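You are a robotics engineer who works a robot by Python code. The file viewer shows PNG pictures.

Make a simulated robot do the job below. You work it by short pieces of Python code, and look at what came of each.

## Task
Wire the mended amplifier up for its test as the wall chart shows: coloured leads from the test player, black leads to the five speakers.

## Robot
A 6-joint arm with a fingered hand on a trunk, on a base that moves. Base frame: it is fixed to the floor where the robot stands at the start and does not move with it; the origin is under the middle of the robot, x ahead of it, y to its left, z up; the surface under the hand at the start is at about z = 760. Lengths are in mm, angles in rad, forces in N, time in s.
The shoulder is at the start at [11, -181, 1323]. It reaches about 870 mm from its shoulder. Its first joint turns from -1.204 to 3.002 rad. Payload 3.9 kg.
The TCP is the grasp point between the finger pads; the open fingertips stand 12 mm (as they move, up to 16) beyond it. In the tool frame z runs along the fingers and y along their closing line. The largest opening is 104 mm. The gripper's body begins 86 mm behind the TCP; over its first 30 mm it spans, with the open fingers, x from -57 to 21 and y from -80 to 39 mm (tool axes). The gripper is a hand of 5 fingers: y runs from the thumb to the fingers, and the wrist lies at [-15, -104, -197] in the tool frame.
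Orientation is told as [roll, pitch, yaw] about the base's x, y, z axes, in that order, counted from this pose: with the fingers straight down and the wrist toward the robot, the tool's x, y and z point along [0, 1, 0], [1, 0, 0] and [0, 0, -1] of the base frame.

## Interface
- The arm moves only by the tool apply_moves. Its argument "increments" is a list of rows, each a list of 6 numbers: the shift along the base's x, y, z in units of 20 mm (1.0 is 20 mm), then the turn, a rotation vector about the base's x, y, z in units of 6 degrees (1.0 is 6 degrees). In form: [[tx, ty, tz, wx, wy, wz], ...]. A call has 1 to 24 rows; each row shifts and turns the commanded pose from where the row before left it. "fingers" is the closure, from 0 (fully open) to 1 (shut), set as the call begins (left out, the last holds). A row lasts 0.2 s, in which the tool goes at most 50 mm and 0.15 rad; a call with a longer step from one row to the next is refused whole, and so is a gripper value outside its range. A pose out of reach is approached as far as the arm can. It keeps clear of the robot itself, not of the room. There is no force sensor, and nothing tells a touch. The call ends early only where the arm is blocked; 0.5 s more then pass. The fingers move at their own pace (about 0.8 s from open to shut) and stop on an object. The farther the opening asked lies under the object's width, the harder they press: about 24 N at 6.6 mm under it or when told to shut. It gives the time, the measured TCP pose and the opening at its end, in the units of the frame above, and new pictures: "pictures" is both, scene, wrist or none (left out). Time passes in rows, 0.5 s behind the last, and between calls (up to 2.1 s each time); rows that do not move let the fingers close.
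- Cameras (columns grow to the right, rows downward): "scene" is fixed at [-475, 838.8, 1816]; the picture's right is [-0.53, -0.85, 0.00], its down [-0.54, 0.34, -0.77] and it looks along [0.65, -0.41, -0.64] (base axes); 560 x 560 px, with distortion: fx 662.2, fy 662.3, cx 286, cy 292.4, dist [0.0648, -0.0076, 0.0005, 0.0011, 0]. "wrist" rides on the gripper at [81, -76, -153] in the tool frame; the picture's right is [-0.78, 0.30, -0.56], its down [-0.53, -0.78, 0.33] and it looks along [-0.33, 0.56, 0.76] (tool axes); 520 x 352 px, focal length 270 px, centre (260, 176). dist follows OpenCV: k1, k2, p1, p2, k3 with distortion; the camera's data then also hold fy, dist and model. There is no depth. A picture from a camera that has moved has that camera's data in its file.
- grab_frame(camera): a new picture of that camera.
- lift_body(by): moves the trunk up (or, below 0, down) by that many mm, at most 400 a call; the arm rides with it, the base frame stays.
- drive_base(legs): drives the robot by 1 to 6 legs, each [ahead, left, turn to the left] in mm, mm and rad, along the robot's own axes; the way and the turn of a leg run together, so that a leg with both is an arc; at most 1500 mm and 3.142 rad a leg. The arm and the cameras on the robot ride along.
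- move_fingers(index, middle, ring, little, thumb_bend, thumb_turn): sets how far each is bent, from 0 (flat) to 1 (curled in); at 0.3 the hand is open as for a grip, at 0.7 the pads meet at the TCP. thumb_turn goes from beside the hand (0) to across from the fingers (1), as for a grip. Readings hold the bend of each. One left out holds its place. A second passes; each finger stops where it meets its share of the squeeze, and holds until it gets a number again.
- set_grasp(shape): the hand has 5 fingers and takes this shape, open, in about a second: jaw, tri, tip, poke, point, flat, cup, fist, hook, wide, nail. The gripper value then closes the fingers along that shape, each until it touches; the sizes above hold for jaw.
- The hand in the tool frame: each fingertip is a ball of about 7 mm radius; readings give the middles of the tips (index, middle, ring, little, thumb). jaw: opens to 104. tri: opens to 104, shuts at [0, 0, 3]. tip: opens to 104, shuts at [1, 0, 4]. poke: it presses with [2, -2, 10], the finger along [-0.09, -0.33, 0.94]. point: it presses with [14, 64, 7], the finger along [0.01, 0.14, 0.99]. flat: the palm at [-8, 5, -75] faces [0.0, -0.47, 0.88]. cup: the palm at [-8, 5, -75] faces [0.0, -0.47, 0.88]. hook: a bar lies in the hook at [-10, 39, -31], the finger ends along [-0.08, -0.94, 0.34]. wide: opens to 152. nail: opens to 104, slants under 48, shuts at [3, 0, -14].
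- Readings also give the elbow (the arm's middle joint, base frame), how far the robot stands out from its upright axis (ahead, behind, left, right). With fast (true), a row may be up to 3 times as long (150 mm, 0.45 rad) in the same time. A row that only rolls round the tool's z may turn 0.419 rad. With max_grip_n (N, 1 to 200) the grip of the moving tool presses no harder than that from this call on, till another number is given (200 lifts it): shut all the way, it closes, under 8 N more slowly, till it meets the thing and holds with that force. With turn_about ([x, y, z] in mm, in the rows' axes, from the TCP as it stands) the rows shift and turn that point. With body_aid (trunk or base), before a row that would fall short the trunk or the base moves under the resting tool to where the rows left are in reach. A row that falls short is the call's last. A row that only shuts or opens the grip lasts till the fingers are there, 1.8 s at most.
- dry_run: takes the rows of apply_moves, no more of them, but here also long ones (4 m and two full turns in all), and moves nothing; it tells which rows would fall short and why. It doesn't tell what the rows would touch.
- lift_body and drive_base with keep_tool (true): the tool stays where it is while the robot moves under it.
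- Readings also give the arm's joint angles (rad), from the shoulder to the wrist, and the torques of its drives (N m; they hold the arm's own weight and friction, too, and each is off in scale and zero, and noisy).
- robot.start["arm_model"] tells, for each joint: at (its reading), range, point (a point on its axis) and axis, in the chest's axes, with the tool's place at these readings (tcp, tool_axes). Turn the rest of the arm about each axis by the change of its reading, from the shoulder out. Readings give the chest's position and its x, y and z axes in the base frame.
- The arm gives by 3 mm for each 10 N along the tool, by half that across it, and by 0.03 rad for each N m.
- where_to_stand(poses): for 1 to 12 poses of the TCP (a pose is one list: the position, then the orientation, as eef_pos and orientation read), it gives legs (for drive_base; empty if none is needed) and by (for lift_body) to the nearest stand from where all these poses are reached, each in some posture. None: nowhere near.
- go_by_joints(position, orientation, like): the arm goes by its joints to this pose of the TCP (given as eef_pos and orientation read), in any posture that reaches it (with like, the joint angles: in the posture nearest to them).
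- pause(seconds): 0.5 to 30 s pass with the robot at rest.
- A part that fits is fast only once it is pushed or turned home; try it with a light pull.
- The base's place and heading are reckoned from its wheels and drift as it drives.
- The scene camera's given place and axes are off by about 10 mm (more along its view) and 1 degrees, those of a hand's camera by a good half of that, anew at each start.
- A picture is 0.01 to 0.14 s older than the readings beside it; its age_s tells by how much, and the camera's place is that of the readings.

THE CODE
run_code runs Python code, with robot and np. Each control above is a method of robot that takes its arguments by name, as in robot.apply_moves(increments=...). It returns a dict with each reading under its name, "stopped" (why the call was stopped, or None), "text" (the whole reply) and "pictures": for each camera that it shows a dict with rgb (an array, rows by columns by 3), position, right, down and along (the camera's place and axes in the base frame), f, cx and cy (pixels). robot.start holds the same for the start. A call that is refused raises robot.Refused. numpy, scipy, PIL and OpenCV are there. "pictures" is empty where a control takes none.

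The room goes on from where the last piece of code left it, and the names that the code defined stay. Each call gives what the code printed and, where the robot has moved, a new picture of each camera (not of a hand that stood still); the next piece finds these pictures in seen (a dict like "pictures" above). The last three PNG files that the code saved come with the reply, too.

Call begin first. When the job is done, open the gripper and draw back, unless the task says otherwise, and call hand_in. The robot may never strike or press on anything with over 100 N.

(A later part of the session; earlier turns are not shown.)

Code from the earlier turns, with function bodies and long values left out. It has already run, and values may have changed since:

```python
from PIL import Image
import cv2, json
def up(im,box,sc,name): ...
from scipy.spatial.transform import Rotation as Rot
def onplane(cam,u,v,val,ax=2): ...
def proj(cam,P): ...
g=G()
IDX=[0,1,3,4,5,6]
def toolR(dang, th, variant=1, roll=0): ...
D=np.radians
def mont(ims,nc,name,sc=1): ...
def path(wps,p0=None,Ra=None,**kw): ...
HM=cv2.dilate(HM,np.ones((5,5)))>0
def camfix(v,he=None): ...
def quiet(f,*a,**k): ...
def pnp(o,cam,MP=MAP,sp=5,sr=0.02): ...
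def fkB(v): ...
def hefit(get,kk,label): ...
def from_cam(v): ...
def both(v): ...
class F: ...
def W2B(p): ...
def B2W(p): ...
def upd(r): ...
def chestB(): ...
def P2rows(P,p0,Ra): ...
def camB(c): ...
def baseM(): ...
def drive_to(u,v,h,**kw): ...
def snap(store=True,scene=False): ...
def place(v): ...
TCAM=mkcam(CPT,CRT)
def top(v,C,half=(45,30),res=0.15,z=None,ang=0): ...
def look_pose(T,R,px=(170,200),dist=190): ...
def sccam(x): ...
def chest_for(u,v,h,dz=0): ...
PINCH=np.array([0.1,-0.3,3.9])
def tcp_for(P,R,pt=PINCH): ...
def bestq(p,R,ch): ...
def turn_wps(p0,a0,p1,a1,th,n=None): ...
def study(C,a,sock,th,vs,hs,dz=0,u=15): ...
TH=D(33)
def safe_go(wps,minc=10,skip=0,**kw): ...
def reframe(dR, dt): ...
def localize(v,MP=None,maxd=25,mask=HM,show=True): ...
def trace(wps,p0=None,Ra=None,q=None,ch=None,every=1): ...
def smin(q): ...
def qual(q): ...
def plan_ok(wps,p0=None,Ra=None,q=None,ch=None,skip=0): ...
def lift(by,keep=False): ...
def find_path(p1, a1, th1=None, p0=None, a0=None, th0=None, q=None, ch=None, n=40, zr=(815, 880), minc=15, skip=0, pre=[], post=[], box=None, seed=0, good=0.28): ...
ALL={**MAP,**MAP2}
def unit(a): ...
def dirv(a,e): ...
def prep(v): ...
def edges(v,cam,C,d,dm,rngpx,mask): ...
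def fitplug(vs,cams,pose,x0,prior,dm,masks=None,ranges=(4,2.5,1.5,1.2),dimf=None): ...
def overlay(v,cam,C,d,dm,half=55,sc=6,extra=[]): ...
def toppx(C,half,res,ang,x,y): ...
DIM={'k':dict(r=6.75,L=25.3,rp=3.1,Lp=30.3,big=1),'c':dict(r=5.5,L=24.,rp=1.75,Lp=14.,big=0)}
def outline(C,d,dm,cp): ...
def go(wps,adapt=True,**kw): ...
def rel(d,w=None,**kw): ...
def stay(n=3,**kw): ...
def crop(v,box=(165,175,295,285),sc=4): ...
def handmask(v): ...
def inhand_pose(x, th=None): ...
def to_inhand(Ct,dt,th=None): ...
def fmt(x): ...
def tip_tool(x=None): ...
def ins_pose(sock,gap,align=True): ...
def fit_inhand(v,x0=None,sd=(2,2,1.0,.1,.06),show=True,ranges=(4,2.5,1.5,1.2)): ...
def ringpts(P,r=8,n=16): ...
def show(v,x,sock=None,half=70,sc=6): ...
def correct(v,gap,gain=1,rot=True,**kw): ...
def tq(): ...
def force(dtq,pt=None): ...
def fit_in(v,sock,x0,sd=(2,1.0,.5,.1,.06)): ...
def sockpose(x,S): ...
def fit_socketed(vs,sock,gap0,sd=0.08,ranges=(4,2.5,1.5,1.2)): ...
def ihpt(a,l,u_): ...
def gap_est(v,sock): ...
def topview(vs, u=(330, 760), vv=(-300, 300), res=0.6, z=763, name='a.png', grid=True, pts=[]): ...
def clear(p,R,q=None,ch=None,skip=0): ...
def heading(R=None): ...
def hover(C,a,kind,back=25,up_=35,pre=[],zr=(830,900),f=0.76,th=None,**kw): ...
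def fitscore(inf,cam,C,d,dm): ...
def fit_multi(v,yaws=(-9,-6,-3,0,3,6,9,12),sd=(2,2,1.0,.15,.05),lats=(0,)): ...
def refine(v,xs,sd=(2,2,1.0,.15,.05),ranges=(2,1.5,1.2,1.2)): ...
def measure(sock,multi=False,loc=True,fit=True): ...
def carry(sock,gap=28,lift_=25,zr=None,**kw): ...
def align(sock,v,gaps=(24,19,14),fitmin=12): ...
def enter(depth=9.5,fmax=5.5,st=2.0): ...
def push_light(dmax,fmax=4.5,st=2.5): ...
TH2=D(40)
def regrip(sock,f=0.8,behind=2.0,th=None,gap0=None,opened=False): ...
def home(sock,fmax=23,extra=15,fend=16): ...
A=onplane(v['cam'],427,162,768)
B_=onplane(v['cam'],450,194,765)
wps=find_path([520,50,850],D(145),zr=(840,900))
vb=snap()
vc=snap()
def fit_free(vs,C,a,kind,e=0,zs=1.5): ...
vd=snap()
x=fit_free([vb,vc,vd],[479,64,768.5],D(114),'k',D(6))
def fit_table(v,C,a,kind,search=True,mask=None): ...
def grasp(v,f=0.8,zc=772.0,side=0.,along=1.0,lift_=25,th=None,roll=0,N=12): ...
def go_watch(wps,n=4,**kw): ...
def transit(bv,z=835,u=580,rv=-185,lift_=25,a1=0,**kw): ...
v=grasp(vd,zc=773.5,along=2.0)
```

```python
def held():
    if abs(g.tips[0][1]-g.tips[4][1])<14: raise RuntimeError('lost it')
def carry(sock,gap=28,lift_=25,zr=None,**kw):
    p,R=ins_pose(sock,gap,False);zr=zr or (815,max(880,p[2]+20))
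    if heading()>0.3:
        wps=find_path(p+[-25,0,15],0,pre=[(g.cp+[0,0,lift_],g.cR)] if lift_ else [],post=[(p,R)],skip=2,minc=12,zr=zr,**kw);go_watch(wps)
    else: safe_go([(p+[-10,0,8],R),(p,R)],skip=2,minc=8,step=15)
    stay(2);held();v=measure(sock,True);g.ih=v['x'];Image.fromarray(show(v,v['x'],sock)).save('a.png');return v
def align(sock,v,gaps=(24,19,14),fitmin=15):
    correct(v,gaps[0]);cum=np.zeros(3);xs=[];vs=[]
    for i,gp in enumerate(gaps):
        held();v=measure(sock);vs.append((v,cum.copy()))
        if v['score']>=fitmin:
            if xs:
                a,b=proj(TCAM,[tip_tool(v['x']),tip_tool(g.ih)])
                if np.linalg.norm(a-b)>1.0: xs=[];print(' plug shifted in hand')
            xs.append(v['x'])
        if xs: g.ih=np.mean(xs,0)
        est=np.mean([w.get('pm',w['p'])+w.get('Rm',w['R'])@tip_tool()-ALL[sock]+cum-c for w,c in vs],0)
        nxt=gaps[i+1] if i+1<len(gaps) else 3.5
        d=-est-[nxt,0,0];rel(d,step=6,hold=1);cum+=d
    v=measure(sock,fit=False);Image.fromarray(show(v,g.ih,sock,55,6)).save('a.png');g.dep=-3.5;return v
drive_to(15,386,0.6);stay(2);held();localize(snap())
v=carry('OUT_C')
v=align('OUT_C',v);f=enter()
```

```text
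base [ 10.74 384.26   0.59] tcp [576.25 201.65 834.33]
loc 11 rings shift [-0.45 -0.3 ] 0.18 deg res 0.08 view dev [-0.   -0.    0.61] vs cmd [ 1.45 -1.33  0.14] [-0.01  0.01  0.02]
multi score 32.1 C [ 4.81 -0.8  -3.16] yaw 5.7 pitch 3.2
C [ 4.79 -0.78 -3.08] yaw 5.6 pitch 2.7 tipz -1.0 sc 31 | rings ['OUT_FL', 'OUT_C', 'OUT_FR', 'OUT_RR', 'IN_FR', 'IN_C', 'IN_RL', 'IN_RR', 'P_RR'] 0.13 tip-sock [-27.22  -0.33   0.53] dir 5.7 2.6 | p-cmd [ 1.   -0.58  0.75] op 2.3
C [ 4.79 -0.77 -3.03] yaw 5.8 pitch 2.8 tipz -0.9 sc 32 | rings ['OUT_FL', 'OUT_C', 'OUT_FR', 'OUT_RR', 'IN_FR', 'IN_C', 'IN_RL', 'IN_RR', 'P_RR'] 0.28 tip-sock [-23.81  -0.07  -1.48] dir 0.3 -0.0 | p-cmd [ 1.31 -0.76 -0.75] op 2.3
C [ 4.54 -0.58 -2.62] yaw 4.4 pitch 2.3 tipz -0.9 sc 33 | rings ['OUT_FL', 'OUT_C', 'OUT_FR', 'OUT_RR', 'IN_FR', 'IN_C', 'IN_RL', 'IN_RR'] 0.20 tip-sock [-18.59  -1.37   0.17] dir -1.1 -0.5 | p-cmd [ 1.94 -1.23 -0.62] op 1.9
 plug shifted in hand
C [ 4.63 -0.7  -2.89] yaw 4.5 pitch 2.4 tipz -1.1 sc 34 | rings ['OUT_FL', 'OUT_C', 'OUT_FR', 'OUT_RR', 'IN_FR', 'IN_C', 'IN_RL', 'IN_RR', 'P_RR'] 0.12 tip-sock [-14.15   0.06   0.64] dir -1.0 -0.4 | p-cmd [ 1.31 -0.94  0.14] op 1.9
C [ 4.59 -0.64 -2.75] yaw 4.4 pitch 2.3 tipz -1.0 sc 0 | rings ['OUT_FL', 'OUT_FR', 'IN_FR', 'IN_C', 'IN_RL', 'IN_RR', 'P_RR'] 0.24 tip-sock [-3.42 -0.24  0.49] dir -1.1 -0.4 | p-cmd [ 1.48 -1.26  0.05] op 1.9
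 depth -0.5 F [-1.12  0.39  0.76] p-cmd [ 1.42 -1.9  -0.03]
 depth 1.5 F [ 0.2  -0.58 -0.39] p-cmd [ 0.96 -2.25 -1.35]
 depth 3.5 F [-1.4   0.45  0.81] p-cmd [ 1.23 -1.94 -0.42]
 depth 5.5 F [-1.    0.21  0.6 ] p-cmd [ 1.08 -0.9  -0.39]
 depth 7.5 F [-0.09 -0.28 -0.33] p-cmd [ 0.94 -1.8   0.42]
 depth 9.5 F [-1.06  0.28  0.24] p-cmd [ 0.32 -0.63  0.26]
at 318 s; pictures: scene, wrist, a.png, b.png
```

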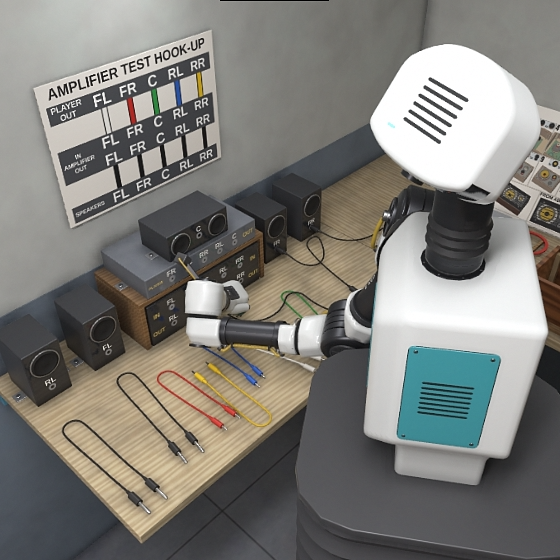

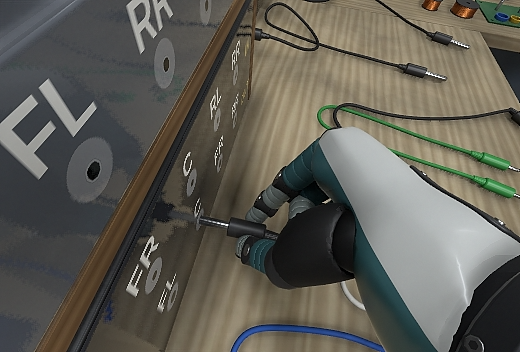

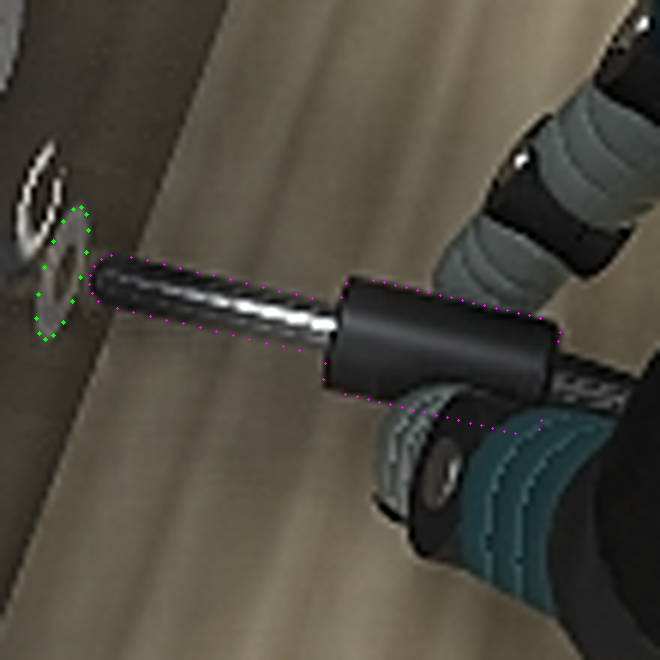

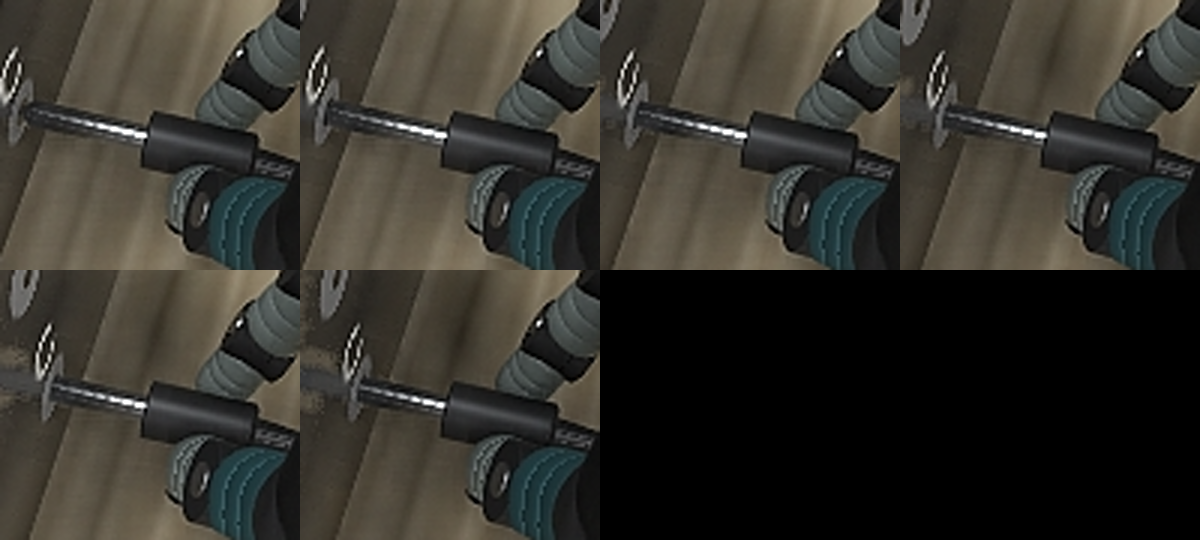

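```python
def regrip(sock,f=0.8,behind=2.0,th=None,gap0=None,opened=False):
    th=TH2 if th is None else th
    S=ALL[sock];dm=g.dm
    if not opened: stay(3,fingers=f);g.hold=False;rel([-5,0,4],hold=1)
    v=snap();xs=fit_socketed([v],sock,max(0,dm['Lp']-g.dep-1) if gap0 is None else gap0,sd=0.03)
    C,d=sockpose(xs,S+xs[3:]);R=toolR(0,th);w=Rot.from_matrix(R@g.cR.T).as_rotvec()
    pg=C-d*behind-R@np.array([0.3,-0.4,3.2]);pg[2]=S[2]-(R@np.array([0.3,-0.4,3.2]))[2];dd=pg-v['p'];dd[2]=pg[2]-(v['p'][2]+g.cp[2])/2
    g.ims=[overlay(v,v['cam'],C,d,dm,50,4)]
    if np.abs(dd-[5,0,-7]).max()>6 and not opened: mont(g.ims,1,'c.png');raise RuntimeError('odd regrip move %s'%dd)
    rel(dd,w,step=5,rstep=0.05,hold=1);v7=snap();T=tq();stay(5,fingers=1,max_grip_n=200);v8=snap();print(' regrip op',g.r['opening'],g.tips[[0,4]].ravel(),'move',dd,force(tq()-T))
    g.gap=xs[0];g.ims+=[crop(v7,(185,180,285,280)),crop(v8,(185,180,285,280))]
push_light(16);regrip('OUT_C');xs=home('OUT_C')
```

```text
depth 12.0 F [-1.74 -0.16  0.06]
 depth 14.5 F [-3.4  -0.96 -0.51]
 depth 16.0 F [-4.76 -0.85 -0.28]
gap 17.1 yaw -0.8 pitch -0.8 [-0.01 -0.5  -0.13] med 0.14
 regrip op 7.2 [  1.5  11.1   3.7   0.3 -10.1   2.9] move [ 5.5  -3.11 -6.07] [-0.41  0.37  0.66]
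  adv 4.5 moved 2.6 F [-7.68  0.9   1.95] [  1.5  11.1   3.7  -0.7 -11.1   3.3] 7.2
  adv 8.5 moved 3.5 F [-13.73   2.05   2.49] [  1.5  11.1   3.7  -1.9 -11.4   3.5] 7.2
  adv 11.0 moved 3.7 F [-17.1    2.63   3.57] [  0.8  10.7   2.8  -1.9 -11.4   3.5] 7.4
  adv 13.5 moved 6.4 F [-18.58   2.78   4.55] [  0.8  10.7   2.8  -4.7 -11.    2.2] 7.4
  adv 16.0 moved 8.9 F [-21.18   3.47   5.48] [  0.8  10.7   2.8  -5.6 -11.1   2.9] 7.4
  adv 18.5 moved 11.0 F [-22.45   3.47   5.59] [  1.    9.5   3.3  -7.6 -10.5   2.1] 7.5
  pull [ 2.81 -2.91  0.71]
gap -0.8 yaw -0.0 pitch -0.2 [ 0.   -0.61  0.23] med 0.15
at 335 s; pictures: scene, wrist, c.png
```

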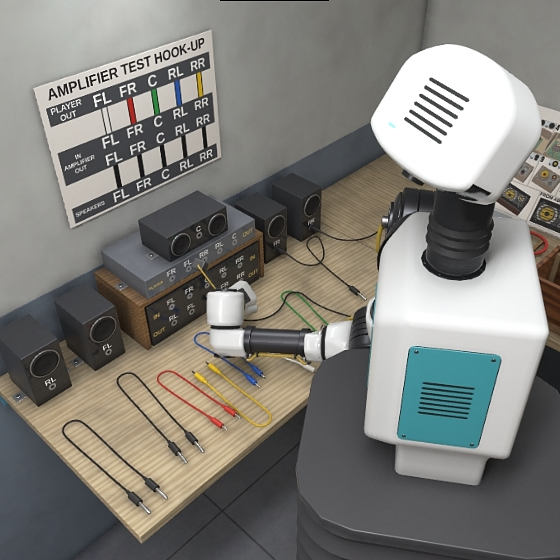

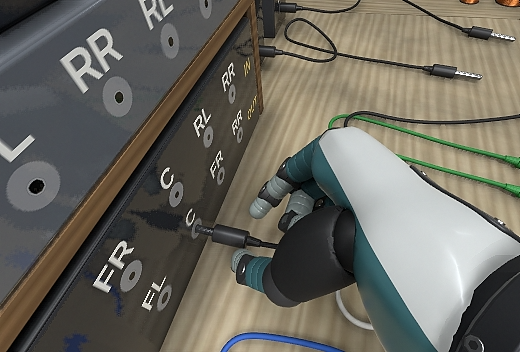

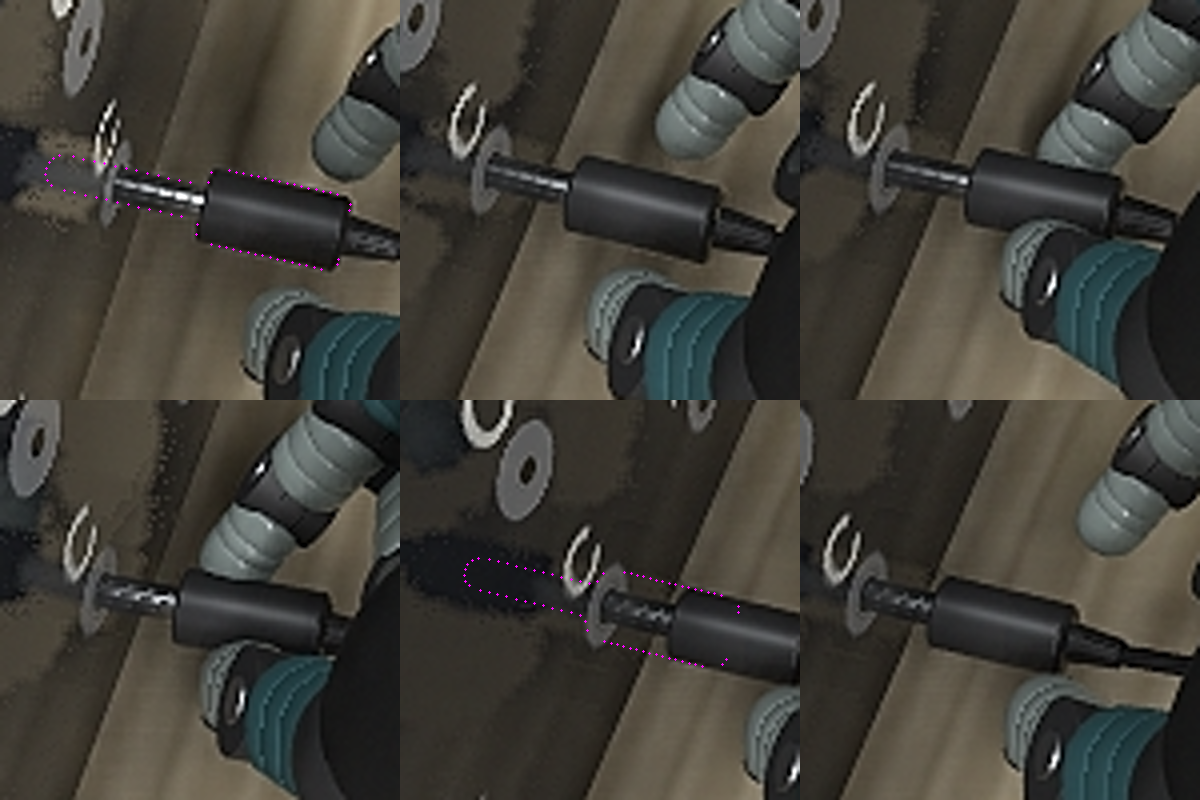

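```python
def fit_socketed(vs,sock,gap0=None,sd=0.03,verbose=True):
    S=ALL[sock];Ms=[];best=None;dm=g.dm
    for v in vs:
        M=handmask(v).astype(np.uint8);a,b=proj(v['cam'],[S+[-2,0,0],S+[40,0,0]]);cv2.line(M,tuple(np.round(a).astype(int)),tuple(np.round(b).astype(int)),1,9);Ms.append(M>0)
    res=[]
    for gp in np.arange(0,dm['Lp']-2,2.5):
        x,inf=fitplug(vs,[v['cam'] for v in vs],lambda x:sockpose(x,S+x[3:]),[gp,0,0,0,0,0],lambda x:np.r_[x[1:3]/sd,x[3:]/0.4],dm,Ms,ranges=(2.5,1.5,1.2))
        C,d=sockpose(x,S+x[3:]);sc=0
        for E,v in zip(inf['E'],vs):
            e,n2,w,tag=E;P=outline(C,d,dm,v['cam']['position'])[0];r=((proj(v['cam'],P)-e)*n2).sum(1);ok=(P[:,0]<S[0]-0.5)
            sc+=(ok*w*np.exp(-(r/0.5)**2)*np.array([1,.2,0,2,4])[tag]).sum()
        res.append((sc,x))
    res.sort(key=lambda a:-a[0]);sc,x=res[0];alt=[r for r in res if abs(r[1][0]-x[0])>1.5]
    if verbose: print('gap %.1f yaw %.1f pitch %.1f'%(x[0],*np.degrees(x[1:3])),x[3:],'score %.0f'%sc,'next best %.0f at %.1f'%(alt[0][0],alt[0][1][0]) if alt else '')
    return x
def regrip(sock,f=0.8,behind=3.0,th=None,opened=False,yaw=-7):
    th=TH2 if th is None else th
    S=ALL[sock];dm=g.dm
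    if not opened: stay(3,fingers=f);g.hold=False;rel([-7,0,5],hold=1)
    v=snap();xs=fit_socketed([v],sock)
    C,d=sockpose(xs,S+xs[3:]);R=toolR(D(yaw),th);w=Rot.from_matrix(R@g.cR.T).as_rotvec();pt=np.array([0.4,0.0,3.2])
    pg=C-d*behind-R@pt;pg[2]=S[2]-(R@pt)[2];dd=pg-v['p'];dd[2]=pg[2]-(v['p'][2]+g.cp[2])/2;dd[1]=(dd[1]+S[1]-(R@pt)[1]-v['p'][1])/2
    g.ims=[overlay(v,v['cam'],C,d,dm,50,4)]
    if np.abs(dd-[6,0,-8]).max()>6 and not opened: mont(g.ims,1,'c.png');raise RuntimeError('odd regrip move %s'%dd)
    rel(dd,w,step=5,rstep=0.05,hold=1,fingers=f);v7=snap();T=tq();stay(5,fingers=1,max_grip_n=200);v8=snap();print(' regrip op',g.r['opening'],g.tips[[0,4]].ravel(),'move',dd,force(tq()-T))
    g.gap=xs[0];g.ims+=[crop(v7,(185,180,285,280)),crop(v8,(185,180,285,280))]
def push(sock,fmax=20,fend=15,kl=0.22,over=4.5):
    rel([0.5,0,0]);g.T0=T0=(tq()+np.array(stay(1)['joint torques'])[IDX])/2;tot=0.5;u0=g.p[0]-0.5;lat=np.zeros(2);f=np.zeros(3);x0=g.tips[[0,4],0].mean();wig=0
    for i in range(30):
        fa=-f[0];st=3 if fa<8 else 2 if fa<fmax-5 else 0.6
        dl=np.clip(f[1:]*kl,-0.6,0.6);dl=np.clip(lat+dl,-2,2)-lat;lat+=dl
        rel([st,*dl],tol=14,rtol=4);tot+=st;f=force(tq()-T0,PINCH);mv=g.p[0]-u0
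        print('  adv %.1f moved %.1f'%(tot,mv),'lat',lat,'F',f,g.tips[[0,4]].ravel())
        if -f[0]>fmax or abs(g.tips[0][1]-g.tips[4][1])<12 or (mv>g.gap+over and -f[0]>fend) or mv>g.gap+over+4: break
    g.f=f;g.ims.append(crop(snap(),(195,180,295,280)))
def letgo(sock,pull=True):
    f=g.f;back=max(0,-f[0])/2.6;rel([-back,0,0],tol=14,step=4);f=force(tq()-g.T0,PINCH)
    for i in range(5):
        if f[0]>(1.8 if pull else -1): break
        rel([-1.2,0,0],tol=14);f=force(tq()-g.T0,PINCH)
    print('  pull',f);rel([1,0,0]);stay(4,fingers=0.77);rel([-20,0,14],hold=1);v=snap();xs=fit_socketed([v],sock,sd=0.02)
    g.ims.append(overlay(v,v['cam'],*sockpose(xs,ALL[sock]+xs[3:]),g.dm,50,4));g.ims.append(crop(v,(180,180,280,280)));mont(g.ims,3,'c.png');return xs
regrip('OUT_C',opened=True);push('OUT_C');xs=letgo('OUT_C')
```

```text
gap 16.0 yaw 0.1 pitch -1.4 [ 0.   -0.38  0.21] score 37 next best 27 at 10.8
 regrip op 6.8 [  1.1  10.6   4.3  -0.4 -12.4   3.6] move [ 13.09   2.01 -13.78] [0.9  0.17 0.39]
  adv 3.5 moved 0.9 lat [0. 0.] F [-5.51  1.15  1.34] [  1.1  10.6   4.3   0.1 -10.1   3.2]
  adv 6.5 moved 3.0 lat [0.25 0.3 ] F [-5.82 -0.06  0.85] [  1.1  10.6   4.3  -0.8 -10.3   2.5]
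  adv 9.5 moved 4.2 lat [0.24 0.48] F [-9.83  0.41  1.79] [  1.   11.1   3.8  -1.4 -11.7   1.9]
  adv 11.5 moved 4.9 lat [0.33 0.88] F [-12.11   0.27   1.71] [  1.   11.1   3.8  -1.4 -11.7   1.9]
  adv 13.5 moved 6.4 lat [0.39 1.25] F [-13.89   1.17   1.28] [  1.   11.1   3.8  -1.4 -11.7   1.9]
  adv 15.5 moved 8.2 lat [0.65 1.53] F [-10.78  -0.22   0.54] [  1.   11.1   3.8  -1.4 -11.7   1.9]
  adv 17.5 moved 10.2 lat [0.6  1.65] F [-11.94   0.67   1.39] [  1.   11.1   3.8  -1.4 -11.7   1.9]
  adv 19.5 moved 12.5 lat [0.75 1.96] F [-9.99 -0.23 -0.63] [  1.   11.1   3.8  -1.1 -10.7   2.7]
  adv 21.5 moved 15.6 lat [0.7  1.82] F [-12.47   0.94   0.78] [  1.   11.1   3.8   0.  -11.3   3. ]
  adv 23.5 moved 15.7 lat [0.9  1.99] F [-12.29  -0.87  -0.64] [  1.   11.1   3.8  -1.4 -11.6   2.6]
  adv 25.5 moved 16.1 lat [0.71 1.85] F [-15.39  -0.75  -0.29] [  1.   11.1   3.8  -1.4 -11.6   2.6]
  adv 26.1 moved 17.0 lat [0.55 1.79] F [-18.51   1.31   1.08] [  1.   11.1   3.8  -1.4 -11.6   2.6]
  adv 26.7 moved 17.0 lat [0.84 2.  ] F [-18.3    1.63   0.7 ] [  1.   11.1   3.8  -1.4 -11.6   2.6]
  adv 27.3 moved 17.2 lat [1.2 2. ] F [-18.53   0.1   -0.2 ] [  1.   11.1   3.8  -1.4 -11.6   2.6]
  adv 27.9 moved 17.2 lat [1.22 1.96] F [-19.39   0.71   0.52] [  1.   11.1   3.8  -1.4 -11.6   2.6]
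  adv 28.5 moved 18.9 lat [1.37 2.  ] F [-17.71   0.3    2.5 ] [ 1.  11.1  3.8 -3.5 -9.4  0.9]
  adv 29.1 moved 19.9 lat [1.44 2.  ] F [-19.53   0.63   3.42] [ 1.  11.1  3.8 -3.5 -9.4  0.9]
  adv 29.7 moved 19.9 lat [1.58 2.  ] F [-18.9    0.4    2.55] [ 1.  11.1  3.8 -3.5 -9.4  0.9]
  adv 30.3 moved 19.9 lat [1.67 2.  ] F [-21.53   1.62   3.72] [ 1.  11.1  3.8 -3.5 -9.4  0.9]
  pull [ 2.93 -3.85 -1.31]
gap 1.3 yaw -0.4 pitch 0.3 [-0.   -0.06  2.61] score 34 next best 24 at 3.7
at 355 s; pictures: scene, wrist, c.png
```

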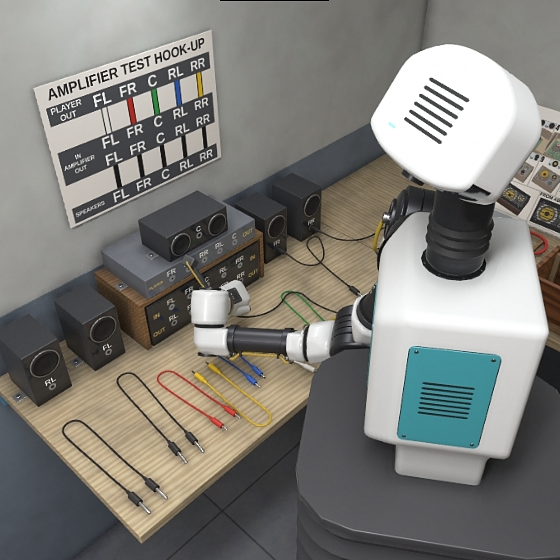

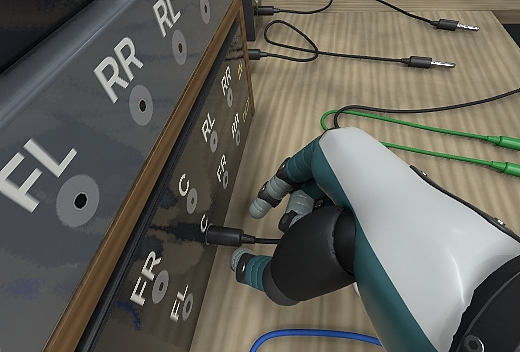

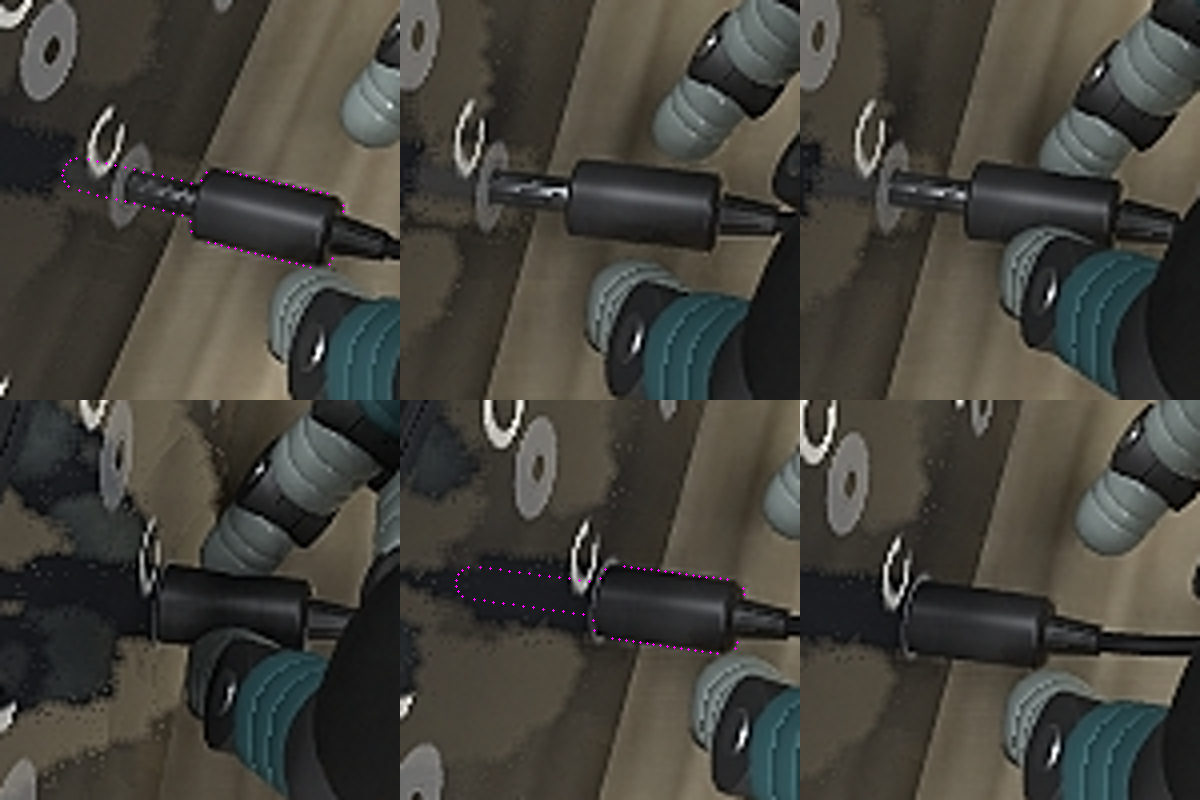

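```python
def plugmask(v,socks):
    M=np.zeros((352,520),np.uint8)
    for n in socks:
        P=[ALL[n],ALL[n]-[45,0,0]]
        if min((p-v['cam']['position'])@v['cam']['along'] for p in P)<20: continue
        a,b=np.clip(proj(v['cam'],P),-3000,3000);w=int(2*8*270/np.linalg.norm(ALL[n]-v['cam']['position']))
        cv2.line(M,tuple(np.round(a).astype(int)),tuple(np.round(b).astype(int)),1,w)
    return M>0
def verify(sock,v=None):
    v=v or snap();MP={n:P for n,P in ALL.items() if n not in g.done and n!=sock}
    o=localize(v,MP,mask=HM|handmask(v)|plugmask(v,[sock]+list(g.done)),show=False,maxd=6)
    w=dict(v)
    if o: w['cam']=v['camm'];print(' rings',len(o),'res %.2f'%v['res'],'dev',v['pm']-v['p'])
    S=ALL[sock];xs=fit_socketed([w],sock,sd=0.01)
    M=handmask(w).astype(np.uint8);a,b=proj(w['cam'],[S+[-2,0,0],S+[40,0,0]]);cv2.line(M,tuple(np.round(a).astype(int)),tuple(np.round(b).astype(int)),1,9)
    x,inf=fitplug([w],[w['cam']],lambda x:sockpose(x,S+x[3:]),[xs[0],0,0,0,0,0],lambda x:np.r_[x[1:3]/0.01,x[3:]/0.08],g.dm,[M>0],ranges=(2,1.5,1.2))
    print(' GAP %s %.2f'%(sock,x[0]),np.degrees(x[1:3]),x[3:])
    return x,overlay(w,w['cam'],*sockpose(x,S+x[3:]),g.dm,50,4,[(ringpts(S),(0,255,0))])
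x,im=verify('OUT_C');ims=[im]
safe_go([(g.cp+[-15,0,8],toolR(D(10),D(35)))],hold=2,skip=2);x,im=verify('OUT_C');ims.append(im)
mont(ims,2,'a.png',1.5)
```

```text
rings 9 res 0.20 dev [ 0.26  1.16 -0.34]
gap 0.3 yaw -0.3 pitch -0.0 [0.   0.37 0.26] score 29 next best 19 at 5.1
 GAP OUT_C 0.27 [-0.5  -0.02] [ 0.   0.2 -0. ]
 rings 10 res 0.14 dev [-0.36  0.27 -0.2 ]
gap 0.3 yaw -0.5 pitch -0.0 [0.   0.5  0.71] score 36 next best 23 at 4.7
 GAP OUT_C 0.05 [-0.65 -0.08] [0.  0.2 0. ]
at 356 s; pictures: scene, wrist, a.png
```

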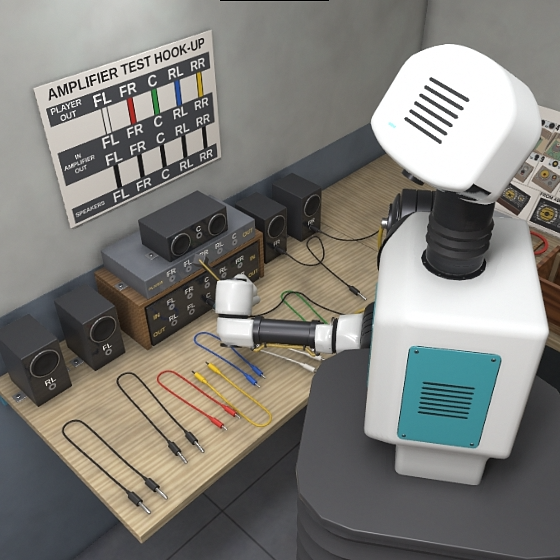

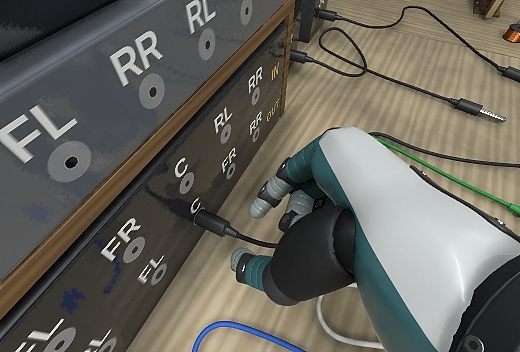

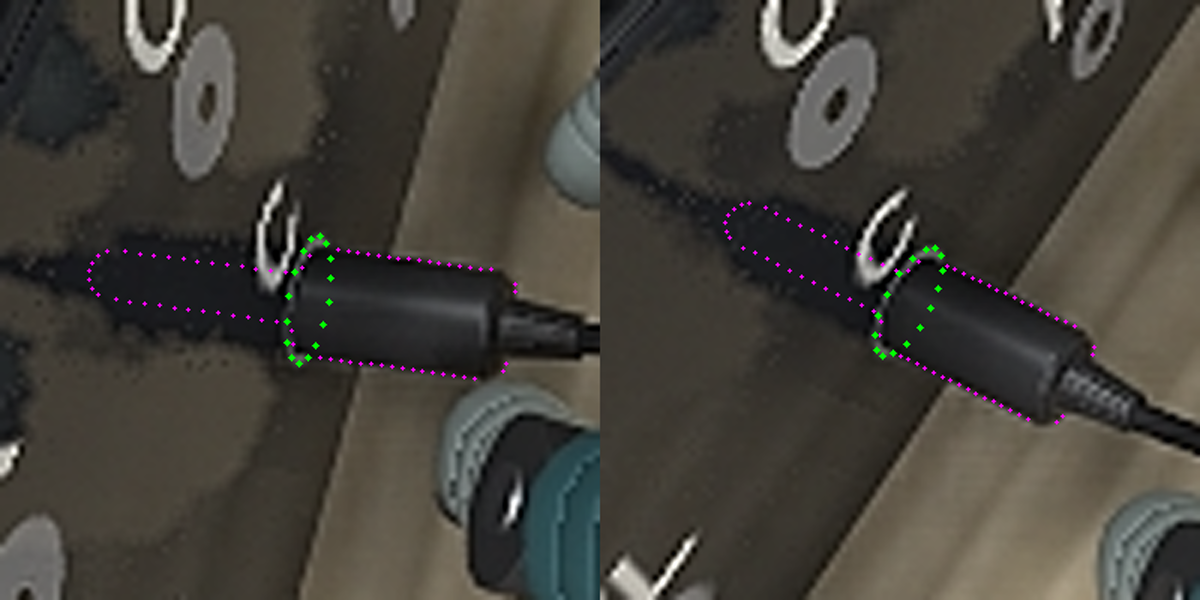

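```python
g.done['OUT_C']='k'
v=snap()
def pxplug(v,pb,pt,z=766.75):
    A=onplane(v['cam'],*pb,z);B_=onplane(v['cam'],*pt,z);a=np.arctan2(*(B_-A)[1::-1]);a=(a+1.2)%(2*np.pi)-1.2;print(A,np.degrees(a));return A,a
A,a=pxplug(v,(467,106),(506,118))
def park(z=860,rv=-185,u=590):
    b=baseM();safe_go([(g.cp+[-12,0,25],g.cR),(np.array([u,b[1]+rv,z]),toolR(D(15),TH))],skip=0,minc=5)
park();drive_to(15,40,0.6)
v=hover(A,a,'k')
```

```text
[485.13 -96.47 766.75] 176.1329395273882
base [19.27 32.29  0.59] tcp [ 597.9  -151.73  861.43]
path q 0.32 (48.1, 6, 5) [array([583., -55., 839.]), array([567., -83., 883.]), array([512., -98., 830.]), array([512., -98., 805.])]
table fit [488.02 -98.51] 170.3 deg score 40.3
at 367 s; pictures: scene, wrist, a.png
```

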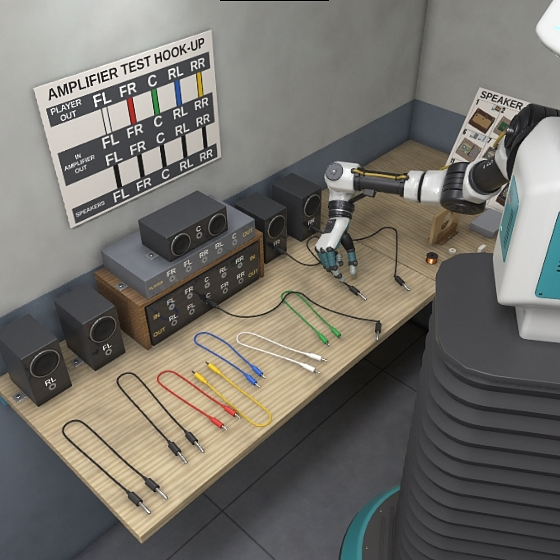

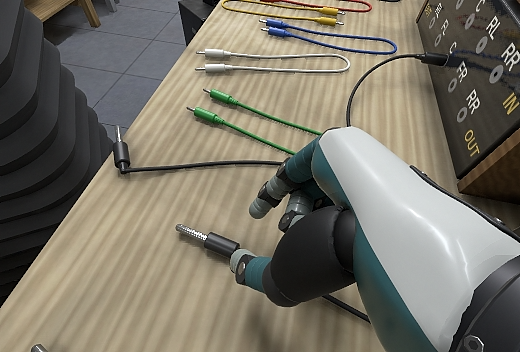

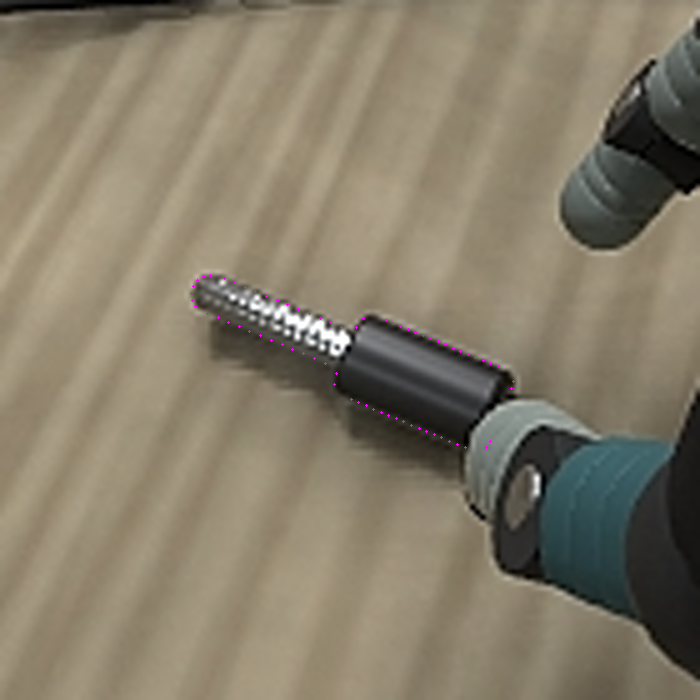

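```python
k4b=g.tgt
A,a=pxplug(v,(122,155),(118,127))
drive_to(15,90,0.6) if False else None
for bv in (32,100,150):
    ch=chest_for(15,bv,0.6);q=bestq(tcp_for(A,toolR(a,TH)),toolR(a,TH),ch);print(bv,None if q is None else (qual(q),q))
```

```text
[365.19 -32.06 766.75] 124.19034727460938
32 (np.float64(0.4419433768404778), array([-0.71,  0.68,  0.  ,  2.05,  1.03, -0.49,  0.16]))
100 (np.float64(0.13554291330035262), array([-0.91,  1.03,  0.  ,  2.  ,  1.55, -0.16, -0.13]))
150 (np.float64(-0.23763278640719188), array([-0.96,  1.27,  0.  ,  1.71,  3.1 , -0.33, -1.48]))
at 367 s; pictures: none, as the robot has not moved
```

```python
v=hover(A,a,'k',pre=[(g.cp+[0,0,20],g.cR)],zr=(815,850))
v=grasp(v,N=10,lift_=18)
R=toolR(D(155),TH);p=np.array([425,-52,790.])
m,cl,q=plan_ok([(p,R)],skip=2);print(m,cl)
go_watch([(p,R)],n=2)
```

```text
path q 0.22 (48.1, 6, 5) [array([513., -98., 824.]), array([458., -70., 818.]), array([381., -54., 830.]), array([381., -54., 805.])]
table fit [362.25 -30.78] 124.3 deg score 47.4
table fit [362.75 -31.97] 124.4 deg score 34.8
 fine [-0.35 -1.09] z 789.7 788.9
 shut: op 6.3 [  1.4  11.    3.6   0.6 -10.3   2.3] z 773.1 773.0 771.9
 on bench C [ 4.31  0.8  -6.31] yaw 0.0 pitch 0.0
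 lifted: op 6.4 [  0.4  11.9   3.8  -0.2 -11.2   2.5]
multi score 33.3 C [ 4.01  0.5  -6.3 ] yaw 1.9 pitch -2.9
0.4459800867357324 (33.1, 6, 5)
    [386. -42. 790.] 134 [  0.4  11.9   3.8   0.8 -11.1   2.4] 6.3
    [406. -48. 790.] 145 [  0.4  11.9   3.8   0.8 -11.1   2.4] 6.3
    [426. -53. 791.] 155 [  0.4  11.9   3.8   0.8 -11.1   2.4] 6.3
at 380 s; pictures: scene, wrist, a.png, b.png, c.png
```

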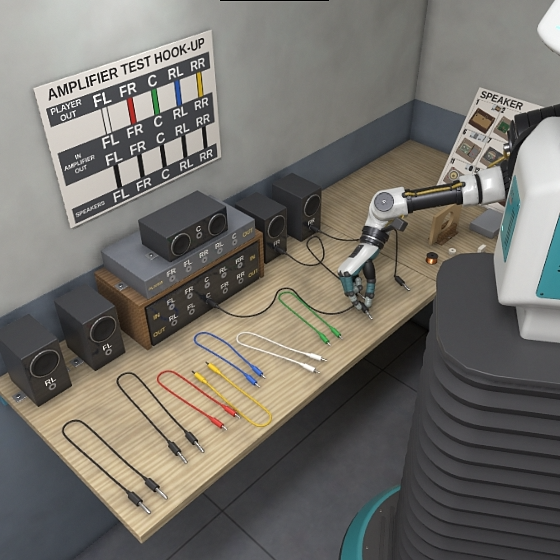

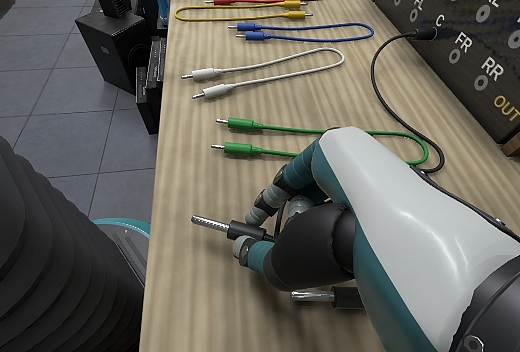

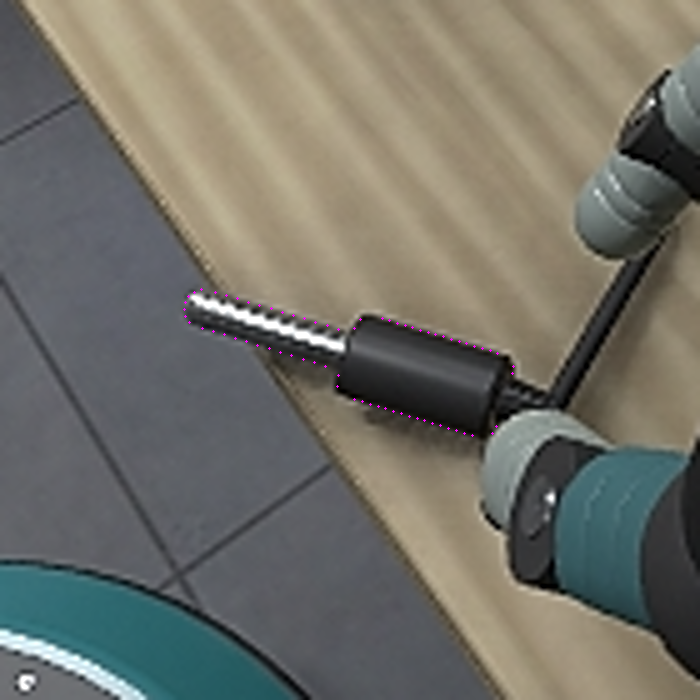

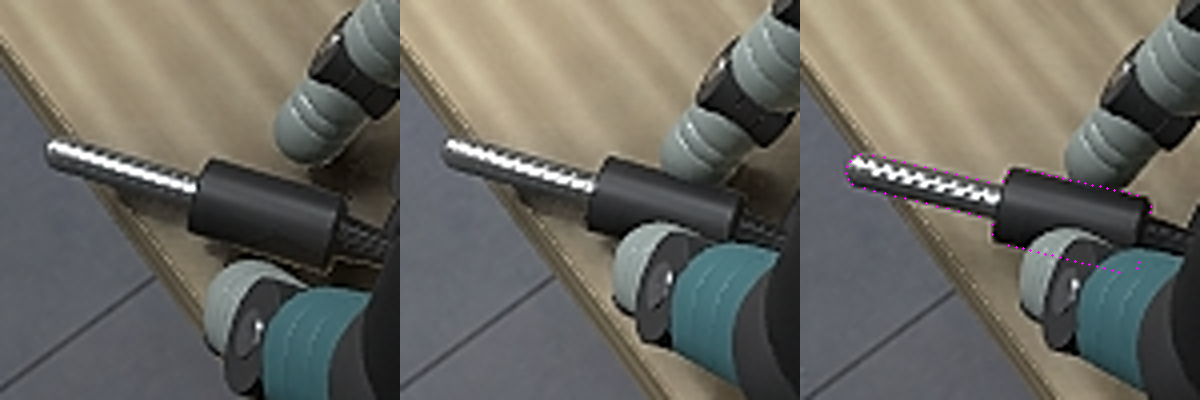

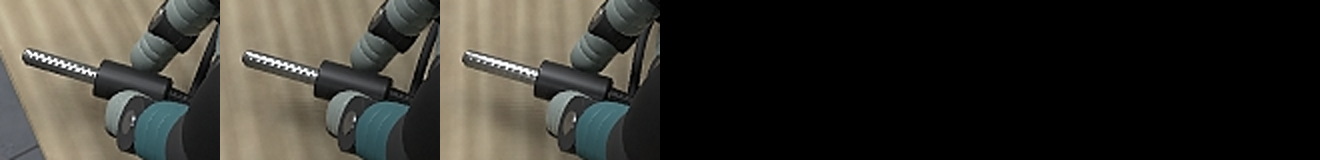

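```python
rel([0,0,773.5-g.cp[2]],step=5,hold=1,tol=7);stay(3,fingers=0.8);g.hold=False;rel([0,0,35],step=10)
k3b=(np.array([424,-52,766.75]),D(157))
v=hover(k4b[0],k4b[1],'k',zr=(810,850))
v=grasp(v,N=10)
transit(None)
```

```text
path q 0.43 (48.1, 6, 5) [array([470., -77., 819.]), array([ 515., -103.,  830.]), array([ 515., -103.,  805.])]
table fit [486.17 -98.22] 170.0 deg score 40.0
table fit [486.99 -98.74] 170.2 deg score 34.3
 fine [0.3  0.05] z 788.1 789.5
 shut: op 6.8 [  0.6   8.9   4.1   1.  -13.1   2.7] z 773.3 773.1 772.5
 on bench C [ 3.91  0.8  -6.43] yaw 0.0 pitch 0.2
 lifted: op 5.5 [  1.    9.8   5.3   1.  -13.1   2.7]
multi score 24.8 C [ 3.23  1.37 -6.45] yaw 1.4 pitch -1.6
path q 0.33 (58.3, 50, 5) [array([ 491., -100.,  822.]), array([532., -70., 820.]), array([ 556., -143.,  825.]), array([ 580., -153.,  835.])]
    [499. -93. 822.] 159 [  1.    9.8   5.3   1.  -13.1   2.7] 5.5
    [514. -82. 821.] 136 [  1.    9.8   5.3   1.8 -13.1   3.1] 5.6
    [531. -71. 819.] 113 [  1.    9.8   5.3   1.8 -13.1   3.1] 5.6
    [541. -99. 821.] 91 [ 3.1  2.8  4.  -1.7 -6.   2.8] 0.1
Traceback (most recent call last):
  File "code62", line 6, in <module>
    transit(None)
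    ~~~~~~~^^^^^^
  File "code54", line 39, in transit
    b=baseM();wps=find_path([u,b[1]+rv,z],a1,pre=[(g.cp+[0,0,lift_],g.cR)] if lift_ else [],skip=2,minc=12,zr=(815,max(880,z+20)),**kw);go_watch(wps)
                                                                                                                                        ~~~~~~~~^^^^^
  File "code54", line 36, in go_watch
    if sep<14: mont(ims,6,'c.png');raise RuntimeError('lost it')
                                   ^^^^^^^^^^^^^^^^^^^^^^^^^^^^^
RuntimeError: lost it
at 399 s; pictures: scene, wrist, a.png, b.png, c.png
```

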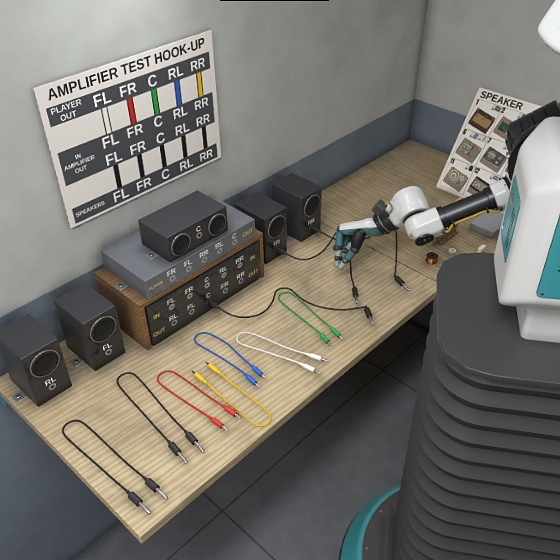

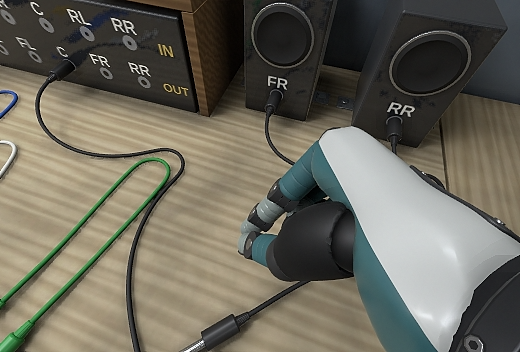

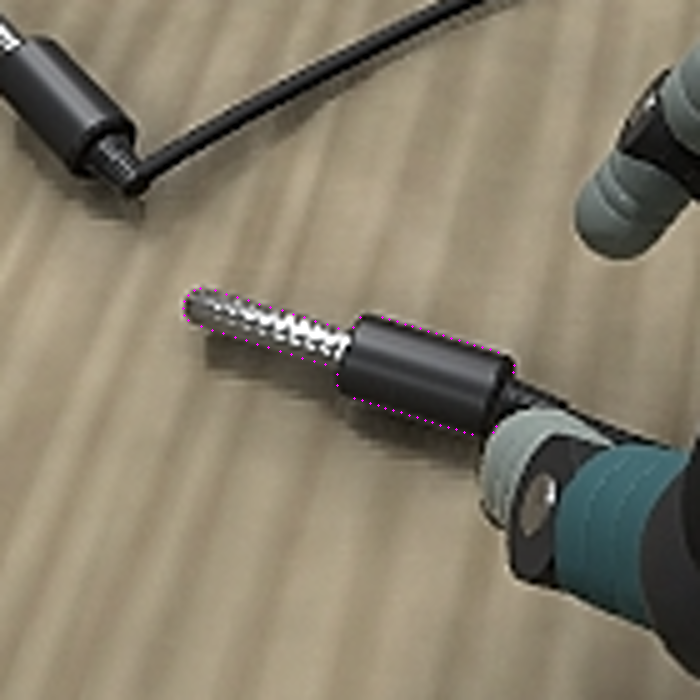

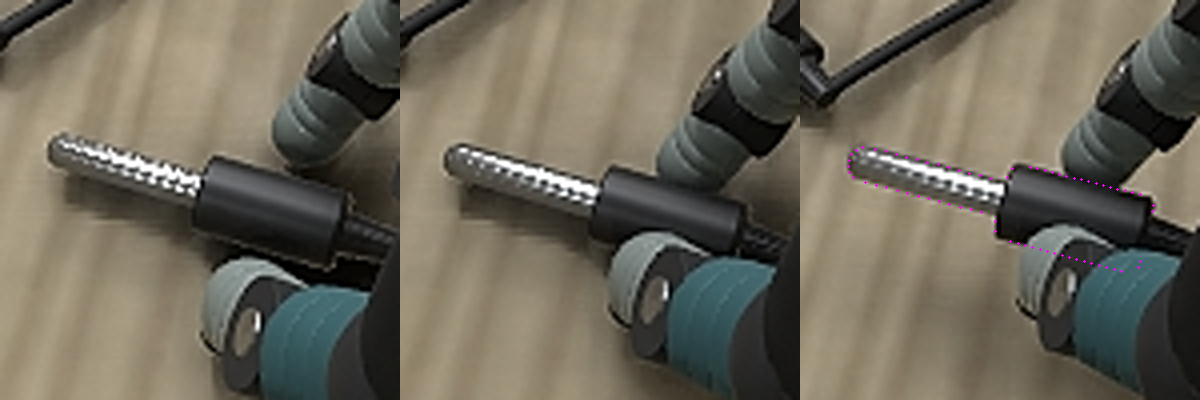

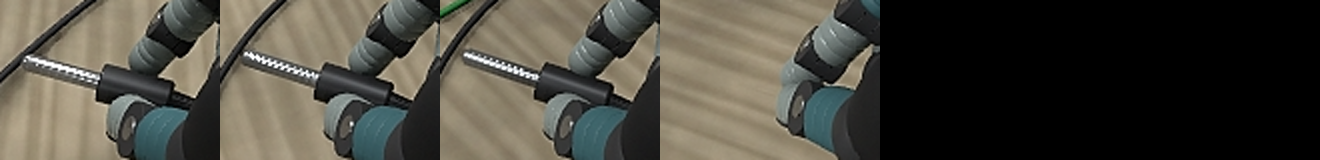

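```python
g.hold=False;v=snap();A,a=pxplug(v,(221,333),(186,350))
upd(robot.set_grasp(shape='nail'));stay(4,fingers=0.78);print(g.r['opening'],g.tips)
THN=D(25);PN=np.array([2.7,-0.5,-14.5])
def handmask(v):
    M=np.zeros((352,520),np.uint8);nail=v['tips'][0][2]<-5
    cv2.fillPoly(M,[np.array([(520,352),(378,352),(355,284),(300,306),(268,290),(262,255),(275,232),(280,200),(280,163),(325,124),(365,124),(420,163),(520,225)])],1)
    it,th=proj(TCAM,v['tips'][[0,4]]);I=lambda p:tuple(np.round(p).astype(int))
    if nail:
        cv2.circle(M,I(th+[0,0]),15,1,-1);cv2.line(M,I(th),I(th+[-12,30]),1,32);cv2.line(M,I(th+[-12,30]),(295,305),1,40);cv2.line(M,I(it),(295,165),1,26)
    else:
        cv2.circle(M,I(th+[1,0]),15,1,-1);cv2.line(M,I(th+[4,4]),(290,270),1,28);cv2.line(M,I(it),(300,170),1,23)
    return M>0
R=toolR(a,THN);p=tcp_for(A-dirv(a,0)*25,R,PN)+[0,0,35]
safe_go([(p+[0,0,25],R),(p,R)],skip=2,hold=2);v=snap();C,a=fit_table(v,A,a,'k');g.tgt=(C,a,'k')
w=dict(v);w['rgb']=np.where(handmask(v)[...,None],v['rgb']//2+np.array([0,0,60],np.uint8),v['rgb']).astype(np.uint8)
Image.fromarray(overlay(w,v['cam'],C,dirv(a,0),DIM['k'],85,4,[(v['p']+g.tips@v['R'].T,(255,255,0))])).save('a.png')
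up(robot.grab_frame(camera='scene')['pictures']['scene']['rgb'],(310,215,410,330),8,'b.png')
```

```text
[480.73 -94.58 766.75] 130.8761674414857
23.9 [[  1.9  19.3 -13.8]
 [ -9.2  -3.9 -48.9]
 [-24.9  -6.8 -55.2]
 [-35.7  -8.7 -61.4]
 [  1.8 -19.7 -15.1]]
table fit [481.57 -93.39] 136.3 deg score 48.7
at 405 s; pictures: scene, wrist, a.png, b.png
```

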